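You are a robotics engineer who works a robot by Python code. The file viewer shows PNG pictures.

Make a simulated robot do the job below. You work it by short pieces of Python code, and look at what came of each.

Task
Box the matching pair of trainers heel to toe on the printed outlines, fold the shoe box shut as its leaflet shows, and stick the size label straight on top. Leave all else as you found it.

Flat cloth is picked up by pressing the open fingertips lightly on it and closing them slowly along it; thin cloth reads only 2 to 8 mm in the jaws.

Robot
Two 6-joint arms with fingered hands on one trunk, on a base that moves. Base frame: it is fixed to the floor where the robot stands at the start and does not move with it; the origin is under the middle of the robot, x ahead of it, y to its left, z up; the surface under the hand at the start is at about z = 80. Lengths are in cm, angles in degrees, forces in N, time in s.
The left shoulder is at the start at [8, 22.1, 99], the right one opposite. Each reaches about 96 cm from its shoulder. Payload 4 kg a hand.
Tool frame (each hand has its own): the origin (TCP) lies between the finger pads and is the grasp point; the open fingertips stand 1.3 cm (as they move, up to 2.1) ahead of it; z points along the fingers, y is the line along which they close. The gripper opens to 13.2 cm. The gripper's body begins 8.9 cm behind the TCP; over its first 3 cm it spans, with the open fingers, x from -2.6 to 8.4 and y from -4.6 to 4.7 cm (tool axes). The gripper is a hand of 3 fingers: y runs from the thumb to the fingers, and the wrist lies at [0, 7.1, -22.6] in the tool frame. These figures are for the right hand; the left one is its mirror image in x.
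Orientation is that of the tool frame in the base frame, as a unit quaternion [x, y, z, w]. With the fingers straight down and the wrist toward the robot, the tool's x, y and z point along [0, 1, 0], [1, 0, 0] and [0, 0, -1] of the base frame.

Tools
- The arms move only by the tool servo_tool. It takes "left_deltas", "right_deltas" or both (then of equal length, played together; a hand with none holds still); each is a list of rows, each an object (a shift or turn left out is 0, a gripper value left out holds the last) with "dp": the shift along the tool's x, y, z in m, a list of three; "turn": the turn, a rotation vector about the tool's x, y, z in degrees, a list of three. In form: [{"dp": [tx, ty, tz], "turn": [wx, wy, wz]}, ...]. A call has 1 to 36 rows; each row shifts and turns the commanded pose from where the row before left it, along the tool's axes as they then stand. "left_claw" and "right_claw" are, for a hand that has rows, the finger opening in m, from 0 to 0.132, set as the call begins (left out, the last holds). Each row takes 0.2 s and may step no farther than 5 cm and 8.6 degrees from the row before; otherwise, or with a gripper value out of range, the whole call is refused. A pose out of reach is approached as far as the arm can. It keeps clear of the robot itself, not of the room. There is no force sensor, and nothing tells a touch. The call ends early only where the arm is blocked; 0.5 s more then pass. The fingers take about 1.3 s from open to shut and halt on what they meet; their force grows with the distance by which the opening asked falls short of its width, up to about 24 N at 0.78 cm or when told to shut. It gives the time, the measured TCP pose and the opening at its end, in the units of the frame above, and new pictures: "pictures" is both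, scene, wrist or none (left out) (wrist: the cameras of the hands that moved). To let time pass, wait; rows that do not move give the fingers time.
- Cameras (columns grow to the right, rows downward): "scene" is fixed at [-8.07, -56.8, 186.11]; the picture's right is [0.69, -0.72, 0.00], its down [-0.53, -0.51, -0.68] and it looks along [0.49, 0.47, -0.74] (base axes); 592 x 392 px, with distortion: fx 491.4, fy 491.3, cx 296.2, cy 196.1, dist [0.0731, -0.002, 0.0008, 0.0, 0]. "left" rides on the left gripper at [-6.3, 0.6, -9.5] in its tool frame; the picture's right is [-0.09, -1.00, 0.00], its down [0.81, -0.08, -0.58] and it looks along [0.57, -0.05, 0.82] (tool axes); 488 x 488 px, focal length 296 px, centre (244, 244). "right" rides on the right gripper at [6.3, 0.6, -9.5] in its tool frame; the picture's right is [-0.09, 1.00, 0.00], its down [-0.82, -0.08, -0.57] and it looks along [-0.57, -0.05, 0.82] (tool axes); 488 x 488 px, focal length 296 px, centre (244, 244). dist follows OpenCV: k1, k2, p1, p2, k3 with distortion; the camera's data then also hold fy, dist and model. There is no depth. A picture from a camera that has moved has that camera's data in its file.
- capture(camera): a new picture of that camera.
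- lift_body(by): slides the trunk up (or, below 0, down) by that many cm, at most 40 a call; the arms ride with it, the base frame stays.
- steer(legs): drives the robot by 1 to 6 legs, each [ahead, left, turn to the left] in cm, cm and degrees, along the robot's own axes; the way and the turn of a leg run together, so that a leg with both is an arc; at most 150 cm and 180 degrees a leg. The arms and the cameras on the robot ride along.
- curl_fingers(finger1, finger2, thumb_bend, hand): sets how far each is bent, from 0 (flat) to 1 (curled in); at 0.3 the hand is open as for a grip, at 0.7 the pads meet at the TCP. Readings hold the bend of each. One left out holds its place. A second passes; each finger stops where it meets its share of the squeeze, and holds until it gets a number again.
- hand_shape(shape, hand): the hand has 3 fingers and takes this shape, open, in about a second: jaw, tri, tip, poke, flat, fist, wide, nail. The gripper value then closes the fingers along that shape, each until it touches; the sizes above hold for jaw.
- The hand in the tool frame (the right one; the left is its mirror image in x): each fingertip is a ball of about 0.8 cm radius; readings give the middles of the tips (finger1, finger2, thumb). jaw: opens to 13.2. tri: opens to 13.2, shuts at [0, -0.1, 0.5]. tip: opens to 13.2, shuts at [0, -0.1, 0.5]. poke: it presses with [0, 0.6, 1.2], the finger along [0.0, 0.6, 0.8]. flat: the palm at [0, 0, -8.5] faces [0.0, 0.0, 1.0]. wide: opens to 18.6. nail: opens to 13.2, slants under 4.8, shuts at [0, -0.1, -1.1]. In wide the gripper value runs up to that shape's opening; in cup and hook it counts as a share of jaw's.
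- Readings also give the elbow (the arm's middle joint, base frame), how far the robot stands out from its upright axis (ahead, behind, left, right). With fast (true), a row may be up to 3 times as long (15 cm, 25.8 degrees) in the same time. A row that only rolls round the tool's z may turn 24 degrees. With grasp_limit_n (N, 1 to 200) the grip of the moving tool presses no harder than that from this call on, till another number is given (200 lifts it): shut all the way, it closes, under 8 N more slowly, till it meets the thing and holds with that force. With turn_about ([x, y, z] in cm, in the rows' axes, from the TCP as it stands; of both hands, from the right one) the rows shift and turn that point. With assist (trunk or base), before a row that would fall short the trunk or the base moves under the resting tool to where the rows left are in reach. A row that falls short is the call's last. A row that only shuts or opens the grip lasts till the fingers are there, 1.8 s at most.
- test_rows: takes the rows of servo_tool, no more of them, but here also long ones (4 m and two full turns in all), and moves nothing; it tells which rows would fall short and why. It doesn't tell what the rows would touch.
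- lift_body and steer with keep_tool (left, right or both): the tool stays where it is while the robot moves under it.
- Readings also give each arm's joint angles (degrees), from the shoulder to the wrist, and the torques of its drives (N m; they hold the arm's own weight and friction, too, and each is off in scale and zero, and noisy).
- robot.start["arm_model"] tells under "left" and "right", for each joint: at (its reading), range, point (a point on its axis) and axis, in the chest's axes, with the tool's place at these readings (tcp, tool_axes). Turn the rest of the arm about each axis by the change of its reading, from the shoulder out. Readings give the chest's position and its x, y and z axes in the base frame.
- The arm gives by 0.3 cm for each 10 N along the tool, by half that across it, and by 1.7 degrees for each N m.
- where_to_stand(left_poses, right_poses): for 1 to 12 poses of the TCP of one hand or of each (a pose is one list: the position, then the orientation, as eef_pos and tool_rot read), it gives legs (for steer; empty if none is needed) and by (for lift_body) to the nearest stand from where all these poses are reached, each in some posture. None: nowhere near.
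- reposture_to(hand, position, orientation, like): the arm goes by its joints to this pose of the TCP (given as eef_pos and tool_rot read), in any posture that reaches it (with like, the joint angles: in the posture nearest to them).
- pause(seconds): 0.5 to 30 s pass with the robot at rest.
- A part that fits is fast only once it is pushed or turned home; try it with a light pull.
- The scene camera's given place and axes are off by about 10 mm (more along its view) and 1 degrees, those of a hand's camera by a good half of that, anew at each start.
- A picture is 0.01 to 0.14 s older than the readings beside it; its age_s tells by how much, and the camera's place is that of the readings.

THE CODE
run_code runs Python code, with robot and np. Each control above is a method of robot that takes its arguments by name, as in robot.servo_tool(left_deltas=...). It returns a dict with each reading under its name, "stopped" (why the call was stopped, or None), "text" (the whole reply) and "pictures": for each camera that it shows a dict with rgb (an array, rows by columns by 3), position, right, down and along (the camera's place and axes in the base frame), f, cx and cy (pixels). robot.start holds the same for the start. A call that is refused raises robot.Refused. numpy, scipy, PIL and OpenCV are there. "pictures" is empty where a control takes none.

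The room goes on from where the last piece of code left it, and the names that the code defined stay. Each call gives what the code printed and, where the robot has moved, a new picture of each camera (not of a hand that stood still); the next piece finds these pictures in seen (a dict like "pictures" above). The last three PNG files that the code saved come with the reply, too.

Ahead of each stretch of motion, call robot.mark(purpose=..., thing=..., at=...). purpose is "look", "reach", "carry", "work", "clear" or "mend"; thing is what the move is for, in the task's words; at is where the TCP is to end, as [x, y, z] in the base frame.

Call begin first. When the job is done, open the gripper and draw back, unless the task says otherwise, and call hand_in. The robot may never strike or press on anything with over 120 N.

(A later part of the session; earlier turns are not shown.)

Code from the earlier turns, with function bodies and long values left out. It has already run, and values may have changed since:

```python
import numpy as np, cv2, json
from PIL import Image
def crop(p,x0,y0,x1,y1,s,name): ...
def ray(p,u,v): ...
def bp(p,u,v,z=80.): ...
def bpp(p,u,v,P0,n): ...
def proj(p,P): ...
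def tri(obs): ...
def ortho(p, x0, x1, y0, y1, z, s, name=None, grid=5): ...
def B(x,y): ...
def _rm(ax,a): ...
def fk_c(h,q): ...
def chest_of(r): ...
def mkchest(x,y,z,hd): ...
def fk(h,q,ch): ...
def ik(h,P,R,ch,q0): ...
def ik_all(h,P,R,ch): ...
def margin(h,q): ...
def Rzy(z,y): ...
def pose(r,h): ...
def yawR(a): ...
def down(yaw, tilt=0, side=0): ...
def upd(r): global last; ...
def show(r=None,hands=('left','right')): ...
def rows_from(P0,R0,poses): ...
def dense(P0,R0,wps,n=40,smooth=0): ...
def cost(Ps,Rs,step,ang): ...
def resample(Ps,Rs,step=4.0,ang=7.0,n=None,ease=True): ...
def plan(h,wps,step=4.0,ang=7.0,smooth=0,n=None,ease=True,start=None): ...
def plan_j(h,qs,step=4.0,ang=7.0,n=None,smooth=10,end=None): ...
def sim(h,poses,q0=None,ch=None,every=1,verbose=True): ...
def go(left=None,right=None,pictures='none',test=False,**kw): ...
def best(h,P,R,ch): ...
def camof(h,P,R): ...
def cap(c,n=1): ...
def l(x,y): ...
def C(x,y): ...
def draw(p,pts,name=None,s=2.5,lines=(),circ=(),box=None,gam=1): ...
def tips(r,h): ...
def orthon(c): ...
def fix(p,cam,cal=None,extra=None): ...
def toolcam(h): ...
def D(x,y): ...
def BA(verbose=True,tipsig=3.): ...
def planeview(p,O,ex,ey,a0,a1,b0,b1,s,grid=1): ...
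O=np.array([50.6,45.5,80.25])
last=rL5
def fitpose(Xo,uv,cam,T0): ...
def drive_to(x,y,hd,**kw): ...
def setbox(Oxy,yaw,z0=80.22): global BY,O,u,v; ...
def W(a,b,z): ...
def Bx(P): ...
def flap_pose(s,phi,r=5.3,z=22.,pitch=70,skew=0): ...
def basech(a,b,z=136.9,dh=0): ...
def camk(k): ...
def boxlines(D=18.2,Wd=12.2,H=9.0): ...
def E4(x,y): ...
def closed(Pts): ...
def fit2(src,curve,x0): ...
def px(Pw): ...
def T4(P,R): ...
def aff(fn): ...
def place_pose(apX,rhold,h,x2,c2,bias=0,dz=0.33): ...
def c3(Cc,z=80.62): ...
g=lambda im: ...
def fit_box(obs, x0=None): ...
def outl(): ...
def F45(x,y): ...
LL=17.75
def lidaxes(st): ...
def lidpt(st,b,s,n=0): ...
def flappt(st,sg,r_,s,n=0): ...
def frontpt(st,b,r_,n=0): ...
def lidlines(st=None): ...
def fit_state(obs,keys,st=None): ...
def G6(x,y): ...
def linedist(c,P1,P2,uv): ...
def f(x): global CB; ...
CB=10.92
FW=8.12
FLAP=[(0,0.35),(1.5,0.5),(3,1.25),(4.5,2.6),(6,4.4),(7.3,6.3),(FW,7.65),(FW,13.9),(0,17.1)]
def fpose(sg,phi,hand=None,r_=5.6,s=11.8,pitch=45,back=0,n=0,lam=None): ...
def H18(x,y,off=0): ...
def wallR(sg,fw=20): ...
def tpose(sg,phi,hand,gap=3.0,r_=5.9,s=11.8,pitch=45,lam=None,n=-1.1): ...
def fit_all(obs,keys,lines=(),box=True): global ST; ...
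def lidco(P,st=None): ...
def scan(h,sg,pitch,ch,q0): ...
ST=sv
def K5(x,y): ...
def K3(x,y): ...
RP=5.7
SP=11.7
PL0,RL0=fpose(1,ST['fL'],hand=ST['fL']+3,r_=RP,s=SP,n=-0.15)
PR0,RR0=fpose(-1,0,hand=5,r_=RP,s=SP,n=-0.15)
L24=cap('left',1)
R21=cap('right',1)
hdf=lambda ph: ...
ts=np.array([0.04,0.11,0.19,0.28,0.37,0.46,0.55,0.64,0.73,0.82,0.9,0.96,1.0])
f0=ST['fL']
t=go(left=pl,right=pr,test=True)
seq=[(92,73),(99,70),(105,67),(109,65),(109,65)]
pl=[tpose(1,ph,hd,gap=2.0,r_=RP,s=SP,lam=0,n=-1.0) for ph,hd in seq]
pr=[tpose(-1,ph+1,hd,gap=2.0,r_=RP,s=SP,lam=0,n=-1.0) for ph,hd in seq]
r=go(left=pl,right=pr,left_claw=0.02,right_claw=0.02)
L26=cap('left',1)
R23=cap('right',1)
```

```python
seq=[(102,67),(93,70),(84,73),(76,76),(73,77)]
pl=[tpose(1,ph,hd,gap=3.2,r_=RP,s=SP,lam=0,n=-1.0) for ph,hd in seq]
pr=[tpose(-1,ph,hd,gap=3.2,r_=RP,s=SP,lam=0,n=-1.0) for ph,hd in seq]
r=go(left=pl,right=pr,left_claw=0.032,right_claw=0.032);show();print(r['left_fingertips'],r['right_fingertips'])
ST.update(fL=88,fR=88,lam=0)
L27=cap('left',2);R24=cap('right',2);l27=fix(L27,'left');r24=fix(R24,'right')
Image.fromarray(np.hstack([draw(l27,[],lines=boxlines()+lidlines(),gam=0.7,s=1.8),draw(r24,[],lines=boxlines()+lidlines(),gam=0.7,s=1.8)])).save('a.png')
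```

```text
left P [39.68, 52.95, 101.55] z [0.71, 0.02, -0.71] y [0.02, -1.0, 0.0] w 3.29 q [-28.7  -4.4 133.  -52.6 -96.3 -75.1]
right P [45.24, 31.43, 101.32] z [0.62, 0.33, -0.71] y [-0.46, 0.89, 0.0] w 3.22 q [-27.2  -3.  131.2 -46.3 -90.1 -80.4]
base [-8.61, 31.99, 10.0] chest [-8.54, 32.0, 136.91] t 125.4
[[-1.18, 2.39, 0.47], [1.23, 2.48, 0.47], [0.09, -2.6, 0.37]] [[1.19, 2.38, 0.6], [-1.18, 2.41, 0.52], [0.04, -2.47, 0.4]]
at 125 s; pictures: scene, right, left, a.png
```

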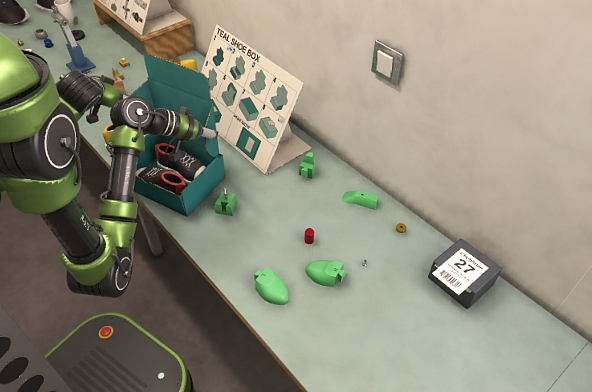

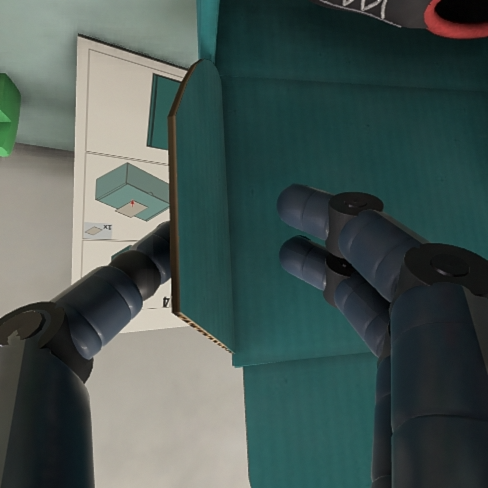

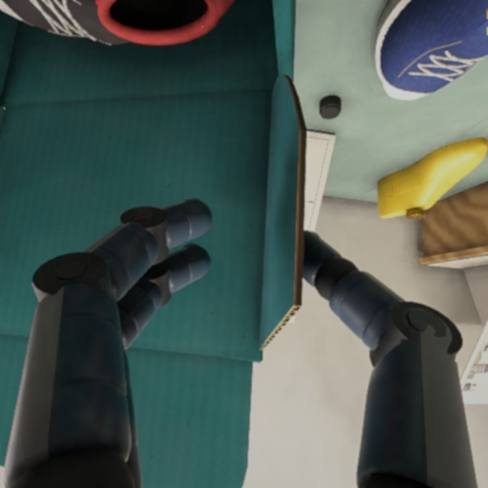

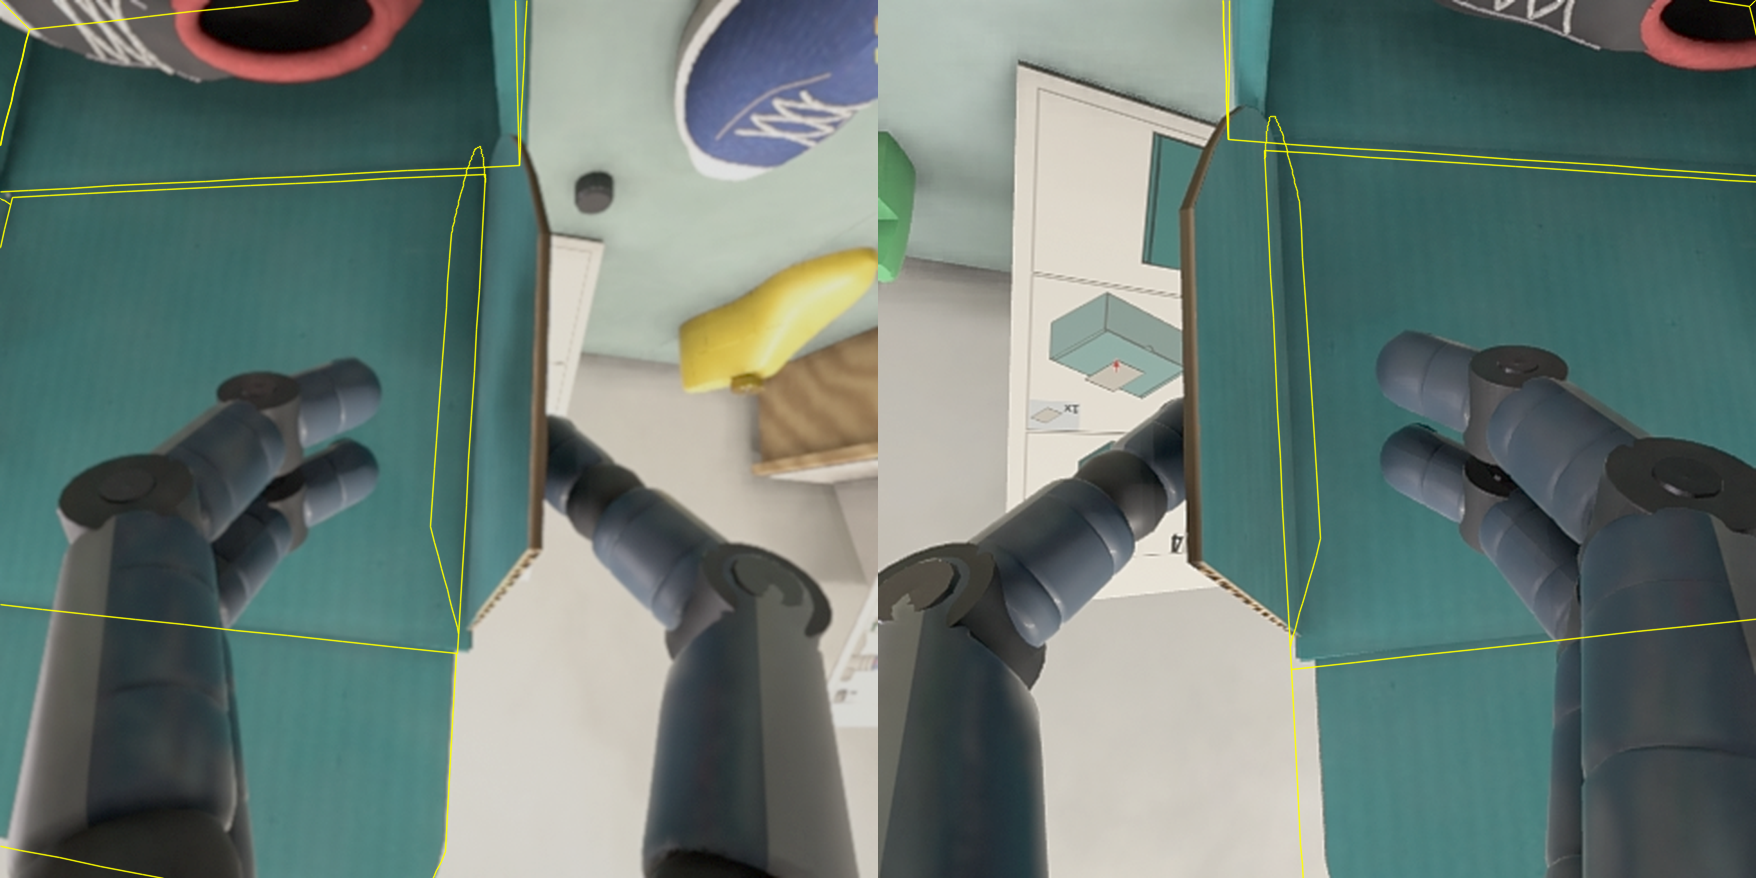

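```python
np.set_printoptions(precision=2,suppress=True,linewidth=200)
ST.update(fL=73,fR=73)
fit_all([(l27,lambda s:flappt(s,1,FW,13.9,-0.15),*H18(535,549)),(l27,lambda s:flappt(s,1,FW,7.65,-0.15),*H18(544,235)),(l27,lambda s:lidpt(s,11.15,LL),*H18(471,650)),(l27,lambda s:W(0,12.2,9.05),*H18(527,160)) ,
 (r24,lambda s:flappt(s,-1,FW,13.9,-0.15),*H18(1194,563,878)),(r24,lambda s:flappt(s,-1,FW,7.65,-0.15),*H18(1186,209,878)),(r24,lambda s:lidpt(s,-11.15,LL),*H18(1296,658,878))],['lam','fL','fR'])
def flapco(P,sg,st=None):
    st=st or ST;o=flappt(st,sg,0,0);q=np.array(P)-o;return np.stack([q@(flappt(st,sg,1,0)-o),q@(flappt(st,sg,0,1)-o),q@(flappt(st,sg,0,0,1)-o)],-1)
print(flapco(tips(last,'left'),1),flapco(tips(last,'right'),-1))
Image.fromarray(np.hstack([draw(l27,[],box=(230,170,380,340),gam=0.6,s=5.5),draw(r24,[],box=(110,170,260,340),gam=0.6,s=5.5)])).save('a.png')
```

```text
box [47.43 43.79] 14.33 {'hb': 0.25, 'lam': -1.88, 'fL': 77.22, 'fR': 71.68, 'psi': -0.33}
res [-0.6 -0.9  0.5  2.2  1.4  3.   0.1 -3.   0.1 -0.6 -0.1  0.2 -1.1  6.3]
[[ 6.03 10.7   3.77]
 [ 4.38 12.46  3.88]
 [ 5.22 11.73 -1.21]] [[ 5.71 10.38  3.69]
 [ 4.14 12.15  3.6 ]
 [ 5.49 11.38 -1.19]]
at 125 s; pictures: a.png
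```

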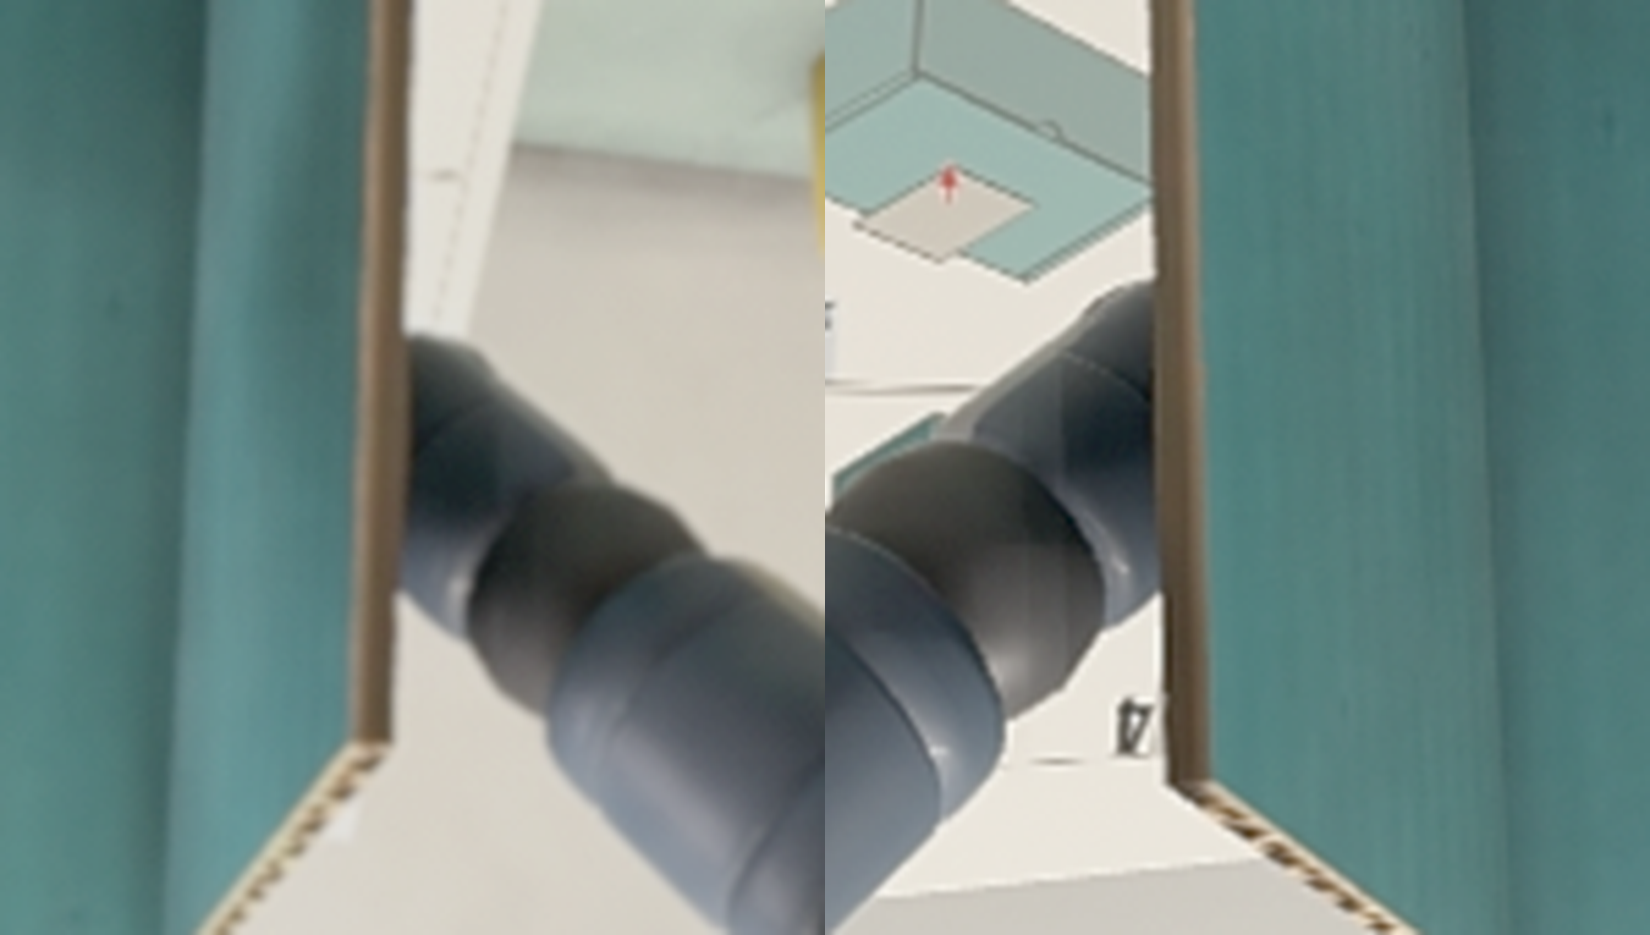

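```python
ST['lam']=-1.0
seq=[(80,75),(90,72),(100,68),(109,65),(116,62),(121,60),(124,59),(124,59),(124,59)]
pl=[tpose(1,ph,hd,gap=3.6,r_=5.4,s=SP,lam=-1,n=-1.0) for ph,hd in seq]
pr=[tpose(-1,ph,hd,gap=3.6,r_=5.4,s=SP,lam=-1,n=-1.0) for ph,hd in seq]
t=go(left=pl,right=pr,test=True);print(t)
robot.mark(purpose='work',thing='side flaps of the lid',at=pr[-1][0].tolist())
r=go(left=pl,right=pr);show();print(r['left_fingertips'],r['right_fingertips'])
ST.update(fL=124,fR=124)
L28=cap('left',1);R25=cap('right',1)
Image.fromarray(np.hstack([draw(fix(L28,'left'),[],lines=boxlines()+lidlines(),gam=0.7,s=1.8),draw(fix(R25,'right'),[],lines=boxlines()+lidlines(),gam=0.7,s=1.8)])).save('a.png')
```

```text
every row is in reach
left fingertips at the last pose, as now bent (base frame): [[38.5, 46.5, 100.5], [40.2, 46.0, 102.1], [40.7, 51.0, 101.3]]
right fingertips at the last pose, as now bent (base frame): [[40.8, 37.3, 100.4], [42.0, 38.5, 102.1], [44.8, 34.4, 101.3]]
left P [39.55, 48.72, 101.67] z [0.67, -0.21, -0.72] y [-0.29, -0.96, 0.01] w 3.16 q [-27.6  -6.4 135.6 -40.6 -87.  -86. ]
right P [42.81, 35.91, 101.66] z [0.49, 0.5, -0.71] y [-0.71, 0.7, 0.0] w 3.18 q [-27.4  -4.6 133.9 -34.5 -82.6 -91.4]
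base [-8.61, 31.99, 10.0] chest [-8.58, 32.01, 136.91] t 127.6
[[-1.18, 2.39, 0.47], [1.23, 2.48, 0.47], [-0.07, -2.36, 0.34]] [[1.19, 2.38, 0.6], [-1.18, 2.41, 0.52], [0.04, -2.47, 0.4]]
at 128 s; pictures: scene, right, left, a.png
```

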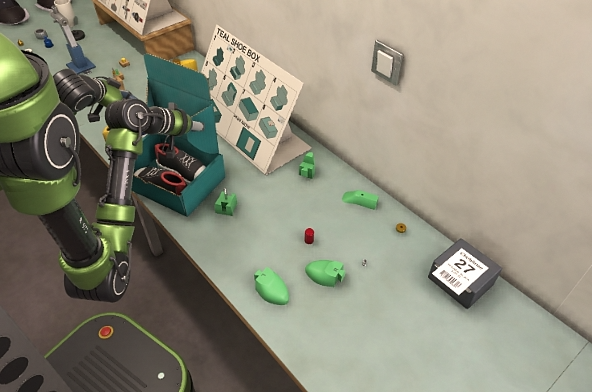

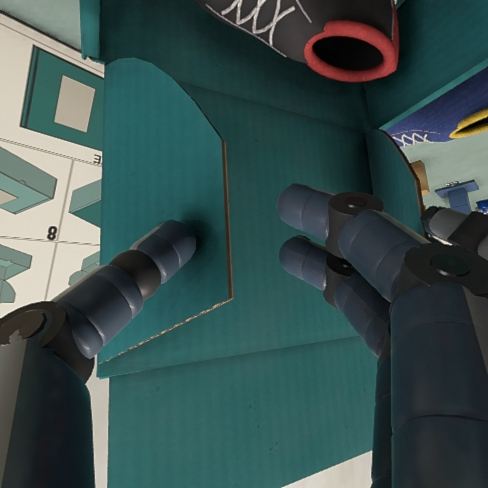

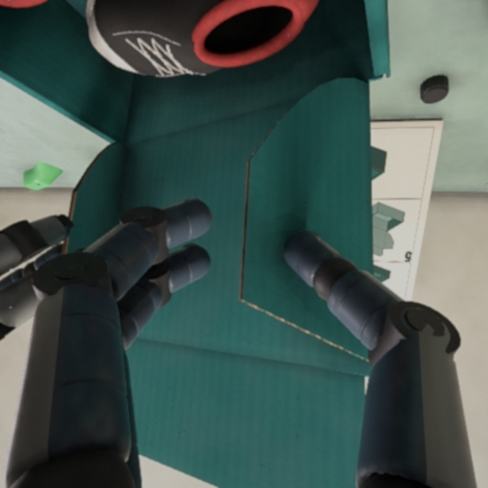

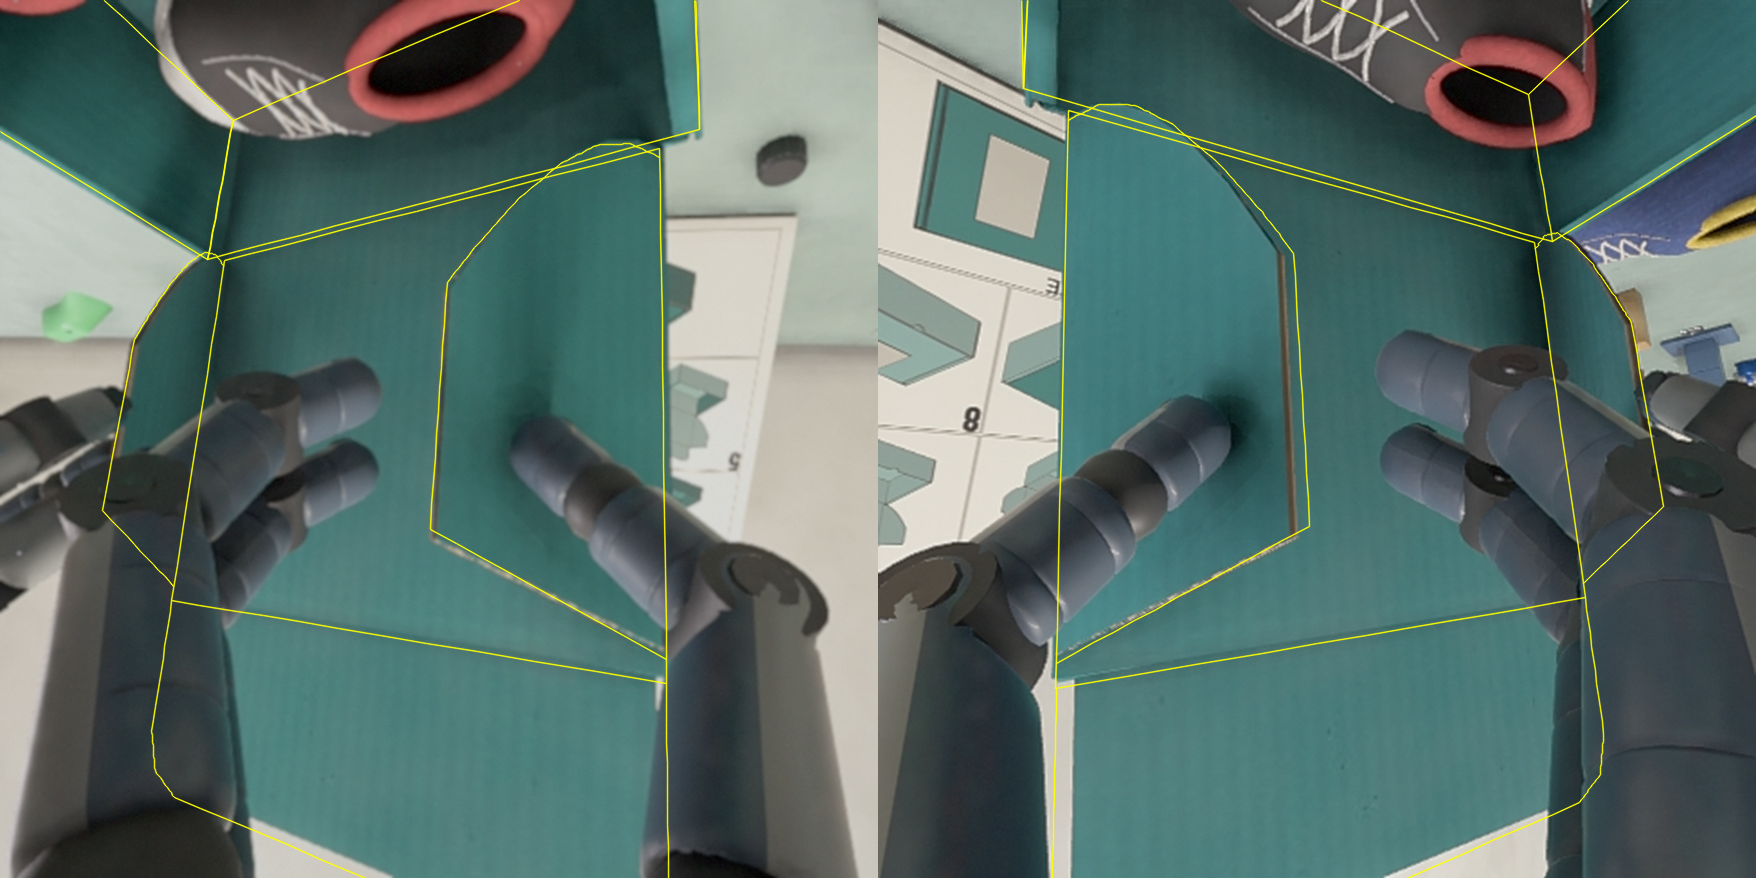

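```python
print(ST,O,BY)
show()
```

```text
{'hb': 0.24603265674230818, 'lam': -1.0, 'fL': 124, 'fR': 124, 'psi': -0.334216139614861} [47.43 43.79 80.22] 14.329125164698745
left P [39.55, 48.72, 101.67] z [0.67, -0.21, -0.72] y [-0.29, -0.96, 0.01] w 3.16 q [-27.6  -6.4 135.6 -40.6 -87.  -86. ]
right P [42.81, 35.91, 101.66] z [0.49, 0.5, -0.71] y [-0.71, 0.7, 0.0] w 3.18 q [-27.4  -4.6 133.9 -34.5 -82.6 -91.4]
base [-8.61, 31.99, 10.0] chest [-8.58, 32.01, 136.91] t 127.6
at 128 s; pictures: none, as the robot has not moved
```

```python
cs=fix(cap('scene',3),'scene');cl=fix(cap('left',2),'left');cr=fix(cap('right',2),'right')
draw(cs,[],'s.png',s=2.5)
a=draw(cl,[],s=1.8,lines=lidlines()+boxlines(),gam=0.8);b=draw(cr,[],s=1.8,lines=lidlines()+boxlines(),gam=0.8)
Image.fromarray(np.hstack([a,b])).save('h.png')
draw(cs,[],'s2.png',s=6,box=(290,40,460,190),gam=0.8)
print(FLAP)
```

```text
[(0, 0.35), (1.5, 0.5), (3, 1.25), (4.5, 2.6), (6, 4.4), (7.3, 6.3), (8.12, 7.65), (8.12, 13.9), (0, 17.1)]
at 128 s; pictures: s.png, h.png, s2.png
```

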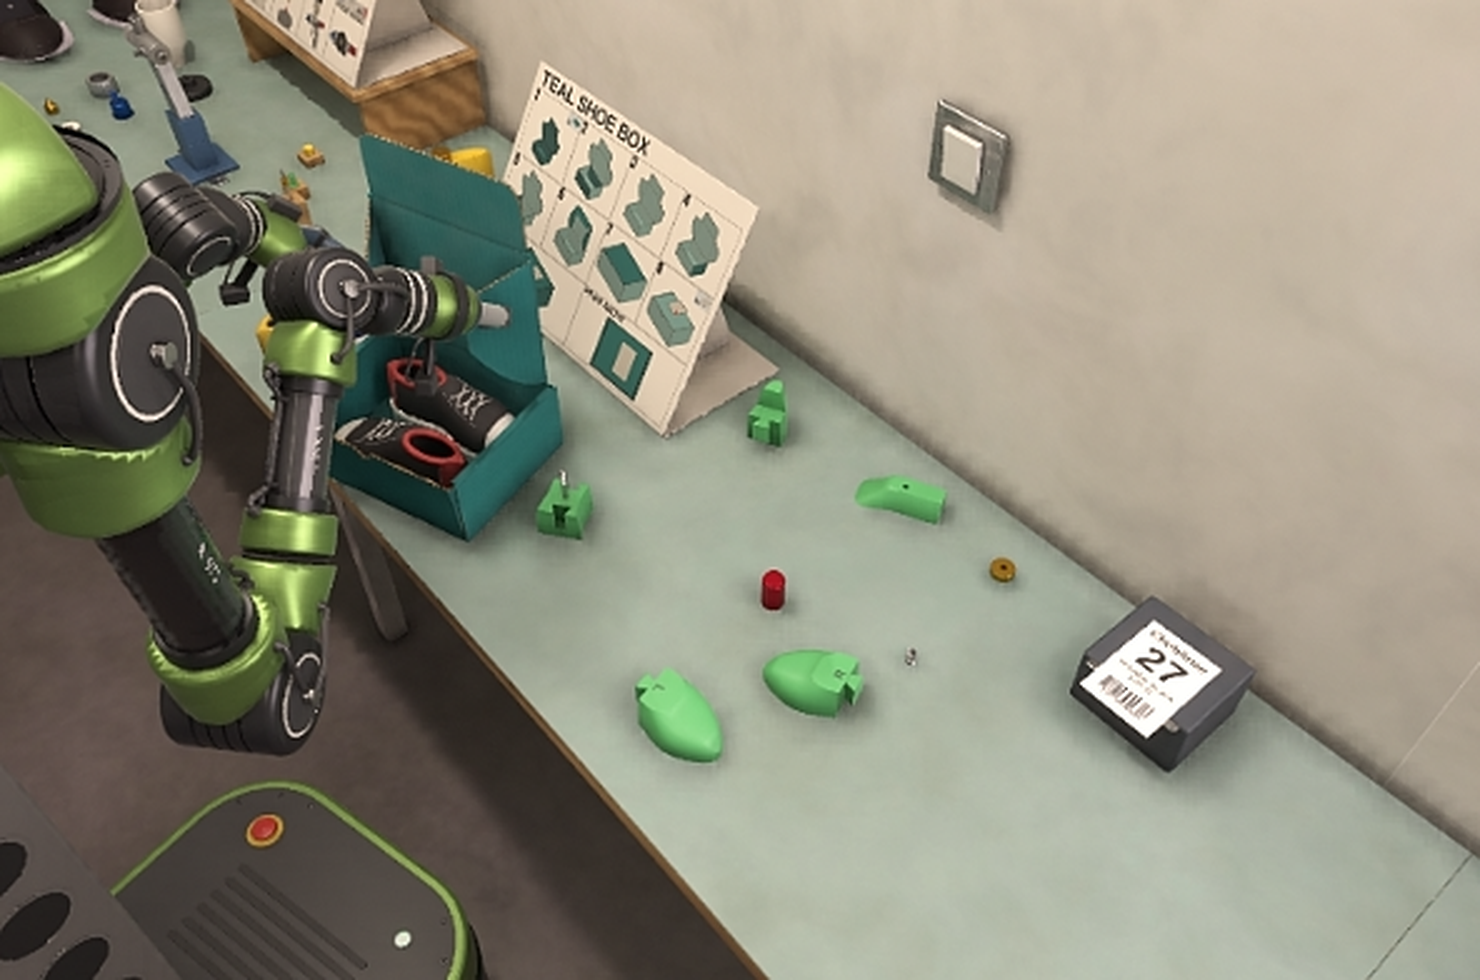

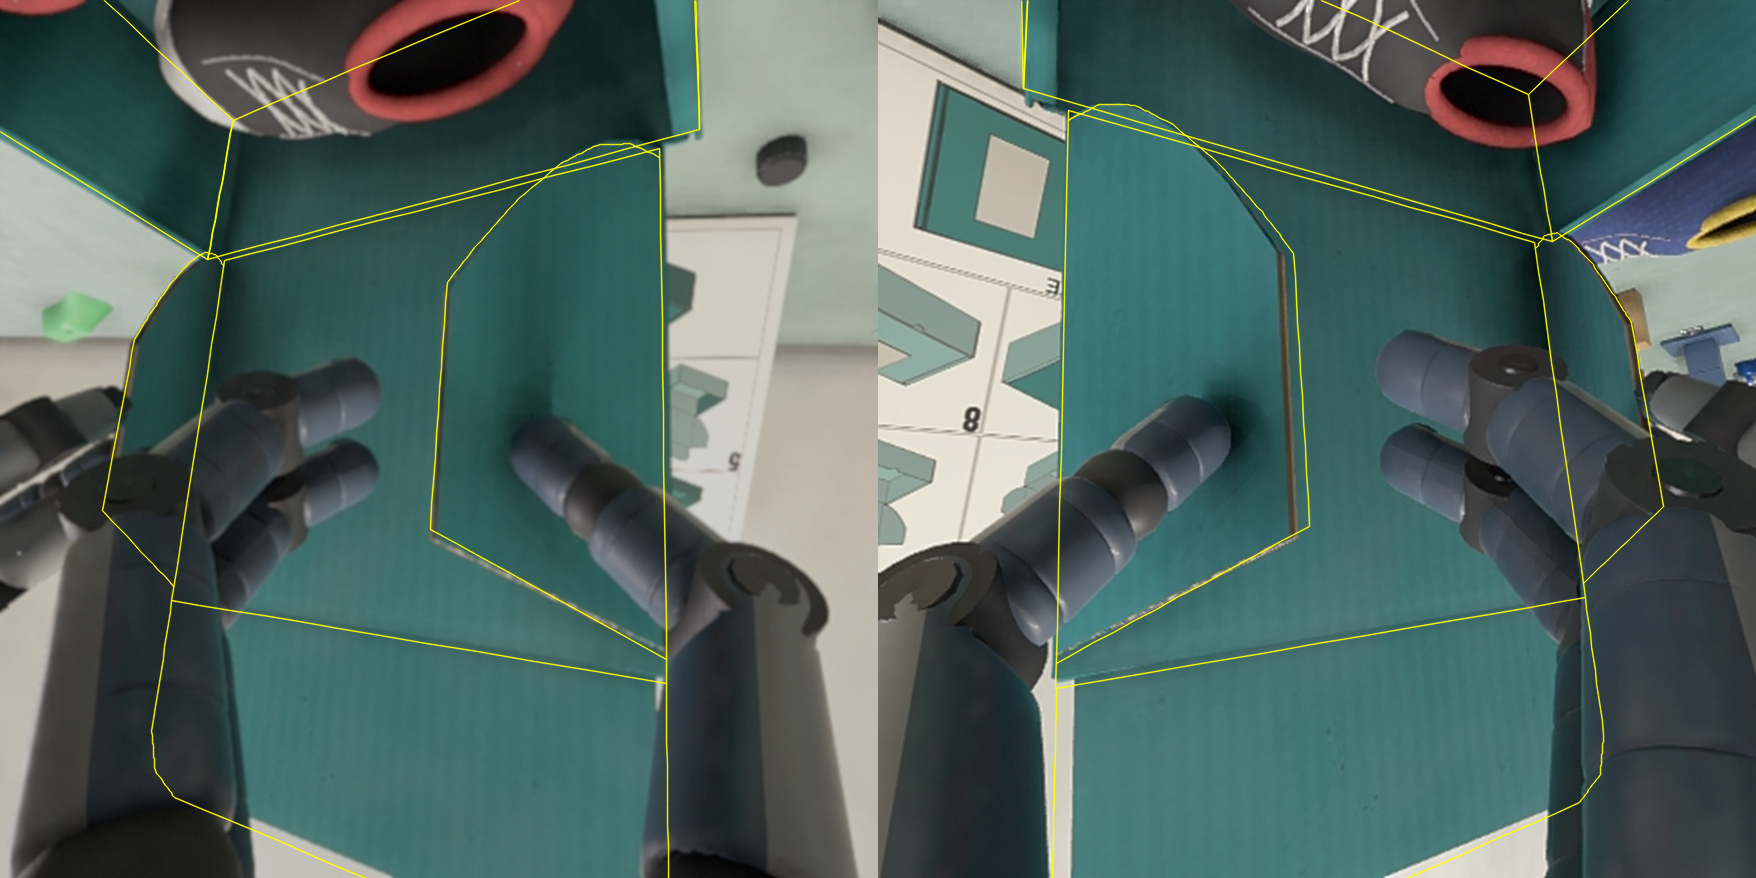

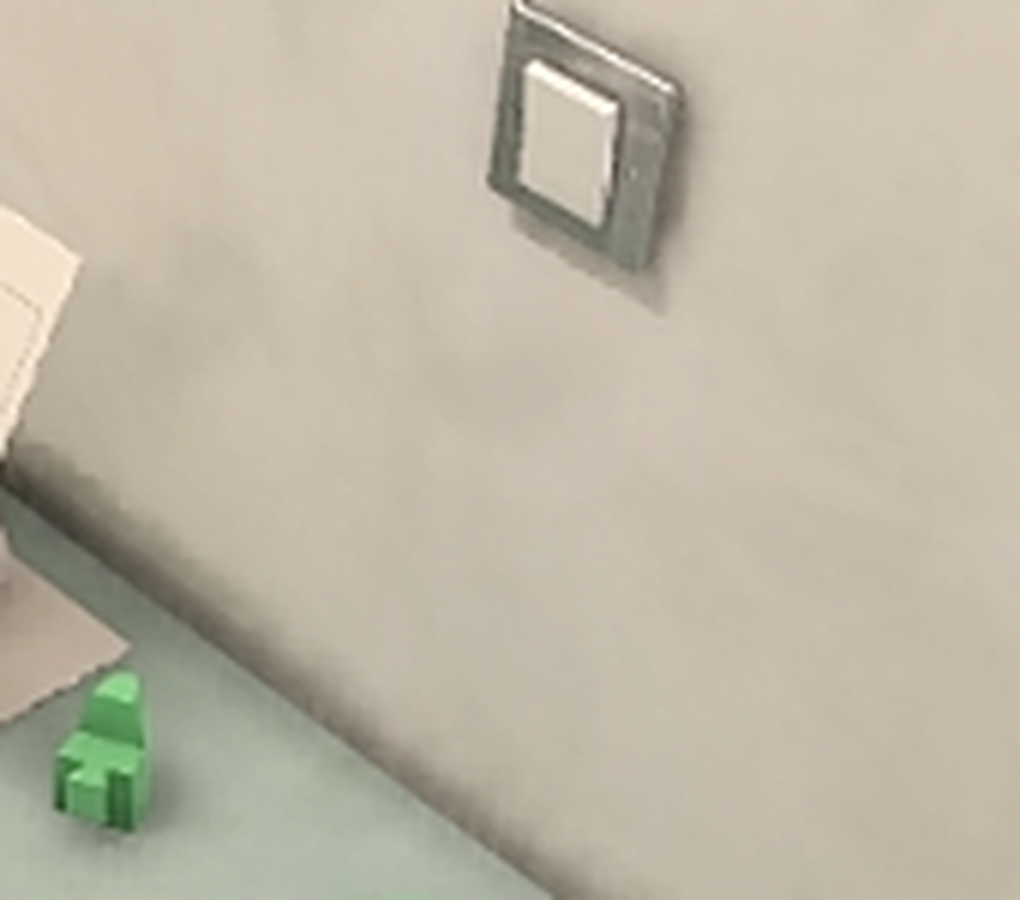

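```python
for h,sg in (('left',1),('right',-1)):
    T=tips(last,h); print(h, np.round(flapco(np.array(T),sg),2).tolist() if not isinstance(T,dict) else {k:np.round(flapco(p,sg),2).tolist() for k,p in T.items()})
    print(pose(last,h)[0], tpose(sg,122,59,gap=3.2,r_=5.2,s=SP,lam=-1,n=-1.0)[0])
seq=[(112,61,5.2),(102,65,5.3),(92,69,5.4),(82,73,5.4),(71,77,5.4)]
PL=plan('left',[tpose(1,ph,hd,gap=3.2,r_=rr,s=SP,lam=-1,n=-1.0) for ph,hd,rr in seq],step=0.9,ang=4)
PR=plan('right',[tpose(-1,ph,hd,gap=3.2,r_=rr,s=SP,lam=-1,n=-1.0) for ph,hd,rr in seq],n=len(PL))
print(len(PL));print(sim('left',PL,every=3)[1:],sim('right',PR,every=3)[1:])
print(go(PL,PR,test=True))
```

```text
left [[10.29, 10.91, 0.27], [9.66, 12.62, 1.85], [5.69, 11.8, -1.11]]
[ 39.55  48.72 101.67] [ 39.7   49.12 101.6 ]
right [[10.38, 10.8, 0.54], [9.73, 12.54, 2.02], [5.71, 11.78, -0.91]]
[ 42.81  35.91 101.66] [ 43.2  35.4 101.6]
7
0 [ 39.47  49.13 101.65] [-27.02  -6.51 135.6  -40.5  -86.95 -85.93] err 0.00 dq 1 elb [-5.18 55.27 99.23] wr [ 22.46  46.77 117.9 ]
3 [ 38.97  51.42 101.6 ] [-27.66  -6.25 135.27 -46.69 -92.05 -80.56] err 0.00 dq 3 elb [-5.02 55.23 99.23] wr [ 22.55  46.41 117.86]
6 [ 39.46  53.42 101.58] [-27.5   -4.09 133.03 -51.62 -96.79 -76.46] err 0.00 dq 1 elb [-3.66 54.8  99.25] wr [ 23.95  46.05 117.84]
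0 [ 43.07  35.07 101.62] [-26.12  -4.62 133.58 -34.28 -82.47 -91.4 ] err 0.00 dq 1 elb [ 3.52 12.07 99.25] wr [ 26.92  29.13 117.84]
3 [ 43.73  32.91 101.6 ] [-26.91  -4.21 133.2  -41.02 -87.25 -85.5 ] err 0.00 dq 2 elb [ 3.73 12.24 99.26] wr [ 26.89  29.61 117.86]
6 [ 45.06  31.51 101.58] [-27.13  -2.2  131.02 -46.16 -91.37 -81.02] err 0.00 dq 1 elb [ 4.78 13.04 99.32] wr [ 27.92  30.54 117.84]
(np.float64(6.296876380734851e-11), np.float64(11.149812544974225)) (np.float64(1.71835751817356e-10), np.float64(13.293329260465043))
every row is in reach
left fingertips at the last pose, as now bent (base frame): [[39.2, 50.9, 100.4], [40.9, 51.0, 102.0], [39.9, 55.8, 101.2]]
right fingertips at the last pose, as now bent (base frame): [[43.6, 33.5, 100.3], [45.1, 34.2, 102.0], [46.5, 29.4, 101.2]]
at 128 s; pictures: scene
```

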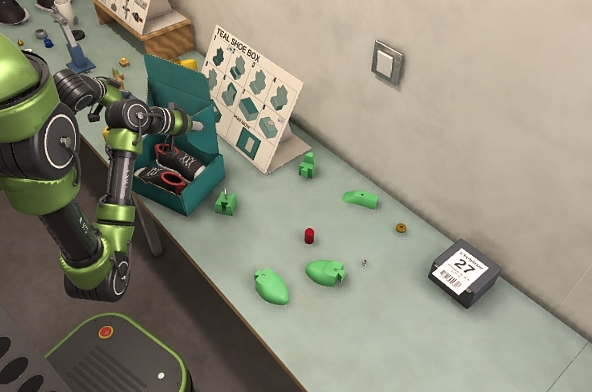

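```python
seq=[(112,61,5.65),(102,65,5.6),(92,69,5.55),(82,73,5.5),(71,77,5.4)]
PL=plan('left',[tpose(1,ph,hd,gap=3.2,r_=rr,s=SP,lam=-1,n=-1.0) for ph,hd,rr in seq],step=0.8,ang=4)
PR=plan('right',[tpose(-1,ph,hd,gap=3.2,r_=rr,s=SP,lam=-1,n=-1.0) for ph,hd,rr in seq],n=len(PL))
robot.mark(purpose='clear',thing='side flaps of the shoe box',at=PR[-1][0].tolist())
r=go(PL,PR);print(r['stopped']);show()
ST.update(fL=86,fR=86)
cs=fix(cap('scene',3),'scene');cl=fix(cap('left',2),'left');cr=fix(cap('right',2),'right')
a=draw(cl,[],s=1.8,lines=lidlines()+boxlines(),gam=0.8);b=draw(cr,[],s=1.8,lines=lidlines()+boxlines(),gam=0.8)
Image.fromarray(np.hstack([a,b])).save('h.png')
draw(cs,[],'s2.png',s=6,box=(100,25,270,225),gam=0.8,lines=lidlines()+boxlines())
```

```text
None
left P [39.75, 53.3, 101.49] z [0.7, 0.01, -0.72] y [0.02, -1.0, 0.01] w 3.14 q [-27.7  -4.4 133.3 -51.5 -96.5 -76.1]
right P [45.05, 31.6, 101.45] z [0.61, 0.33, -0.72] y [-0.46, 0.89, 0.01] w 3.23 q [-27.1  -2.5 131.5 -45.7 -91.4 -81.1]
base [-8.6, 31.99, 10.0] chest [-8.55, 32.04, 136.85] t 129.6
at 130 s; pictures: scene, right, left, h.png, s2.png
```

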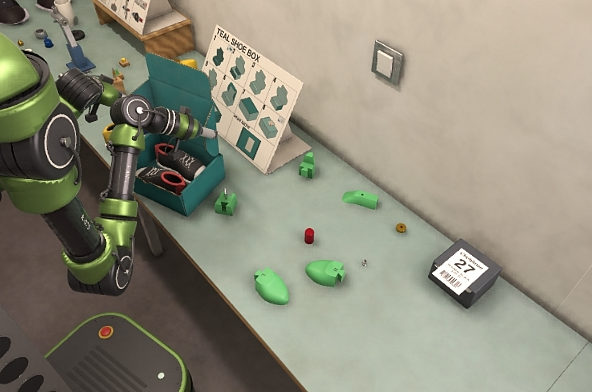

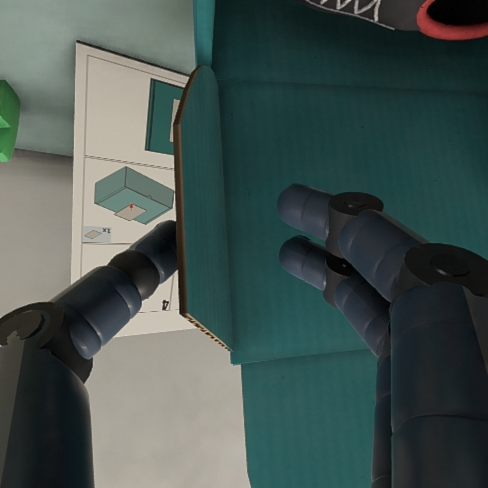

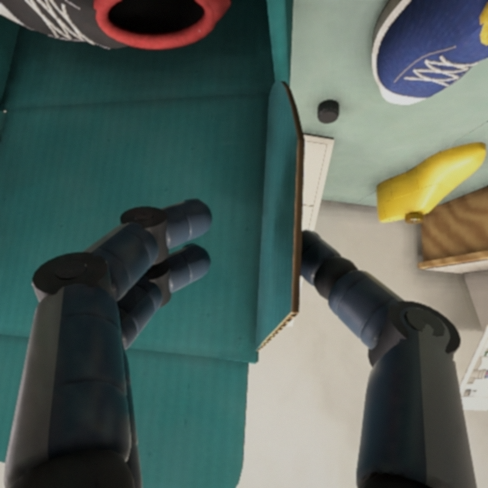

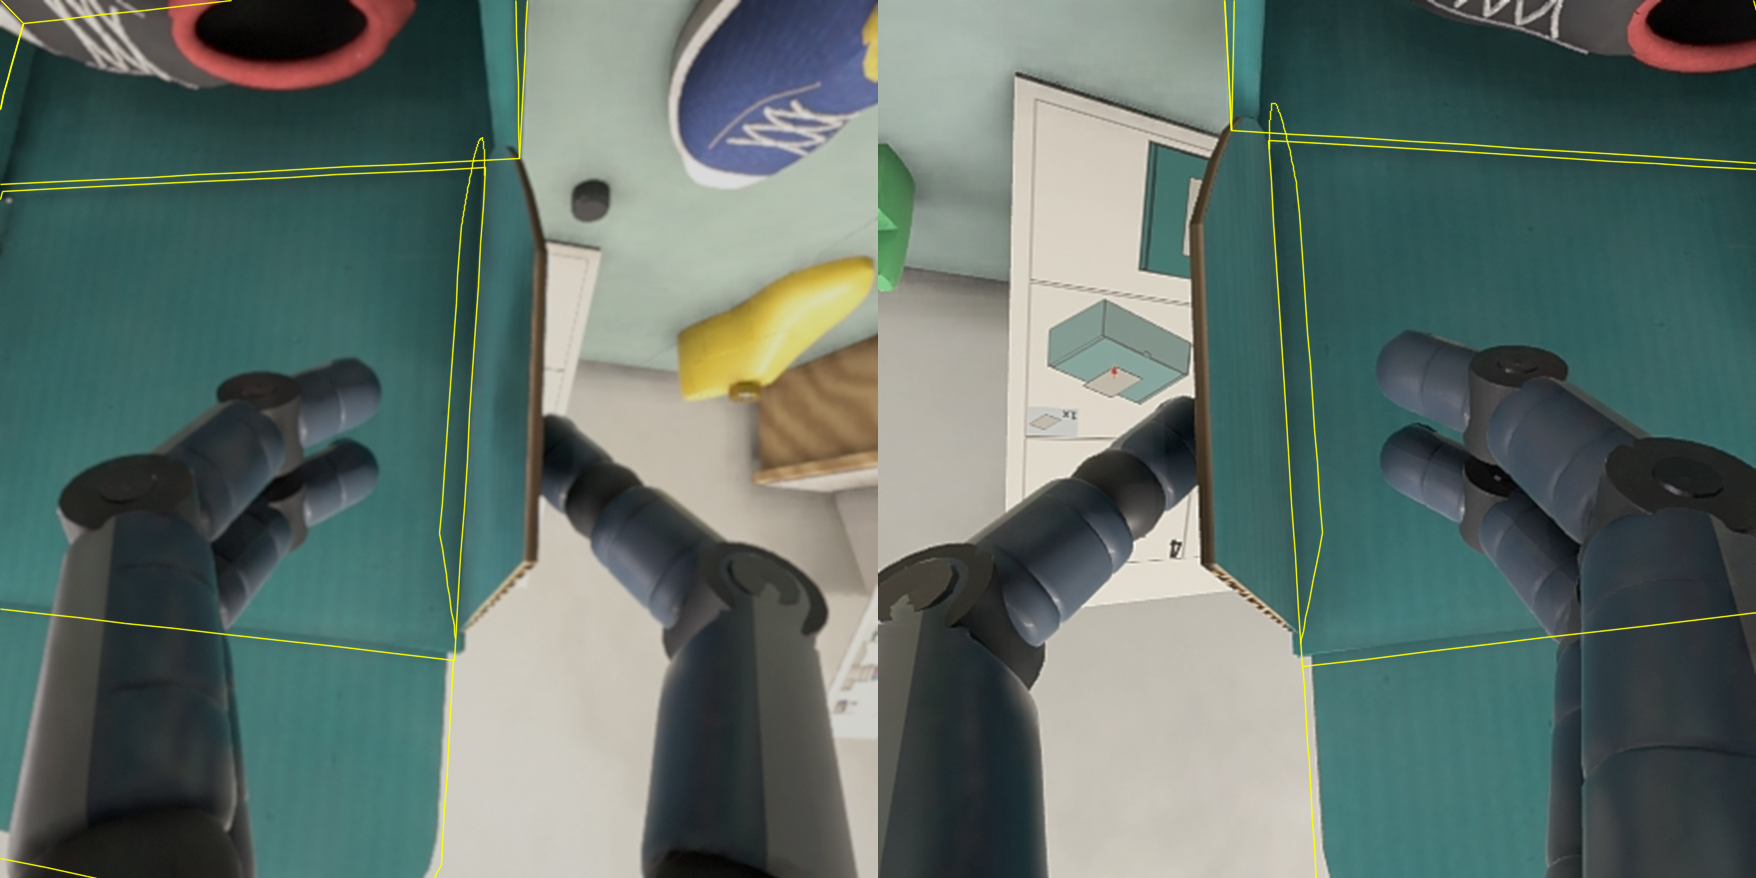

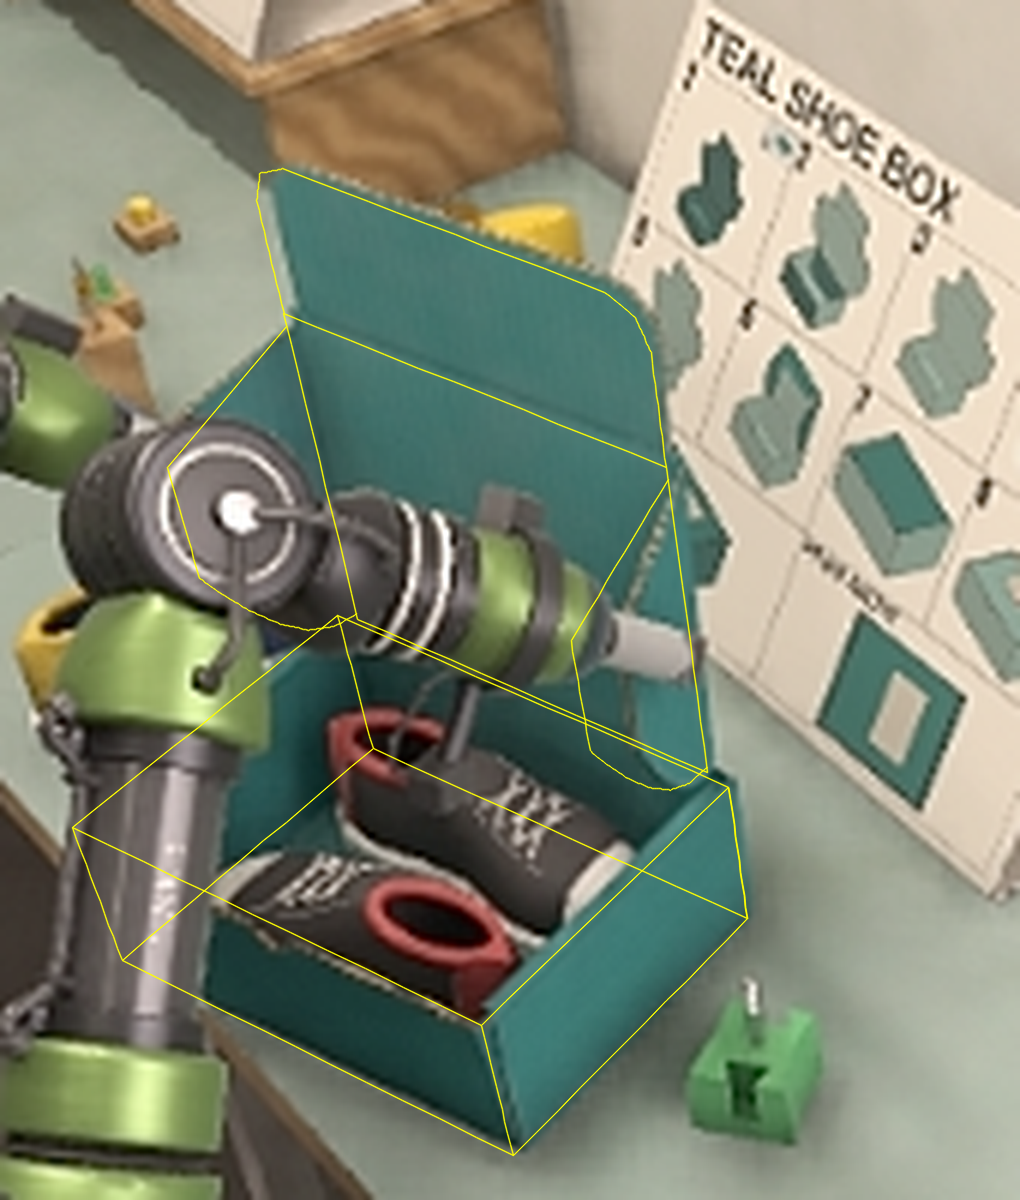

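```python
obs=[(cl,lambda s:flappt(s,1,8.12,7.65),*H18(543,248,0)),(cl,lambda s:flappt(s,1,8.12,13.9),*H18(533,563,0)),(cl,lambda s:flappt(s,1,0,17.1),*H18(462,630,0)),
(cr,lambda s:flappt(s,-1,8.12,7.65),*H18(1196,222,878)),(cr,lambda s:flappt(s,-1,8.12,13.9),*H18(1207,566,878)),(cr,lambda s:flappt(s,-1,0,17.1),*H18(1296,632,878)),
(cs,lambda s:W(-18.2,-12.2,0),*G6(514,1155)),(cs,lambda s:W(0,-12.2,0),*G6(748,918)),(cs,lambda s:lidpt(s,-CB,LL),*G6(672,448)),(cs,lambda s:lidpt(s,CB,LL),*G6(297,303))]
fit_all(obs,['lam','fL','fR'],box=False)
for h,sg in (('left',1),('right',-1)):
    T=tips(last,h); print(h, np.round(flapco(np.array(T),sg),2).tolist())
a=draw(cl,[],s=4,box=(200,60,420,380),gam=0.6,lines=lidlines());b=draw(cr,[],s=4,box=(70,60,290,380),gam=0.6,lines=lidlines())
Image.fromarray(np.hstack([a,b])).save('h.png')
```

```text
box [47.43 43.79] 14.33 {'hb': 0.25, 'lam': -3.82, 'fL': 73.85, 'fR': 72.59, 'psi': -0.33}
res [ 0.4  5.4 -0.5 -2.1 -1.6  2.2 -0.5  1.1  0.5 -1.9  0.6  3.4 -0.2  0.3 -0.1  0.3  2.3  3.2 -0.   0.8]
left [[6.11, 10.44, 3.87], [4.49, 12.22, 3.89], [5.61, 11.34, -1.14]]
right [[6.19, 10.3, 3.96], [4.66, 12.1, 3.89], [5.88, 11.29, -1.04]]
at 130 s; pictures: h.png
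```

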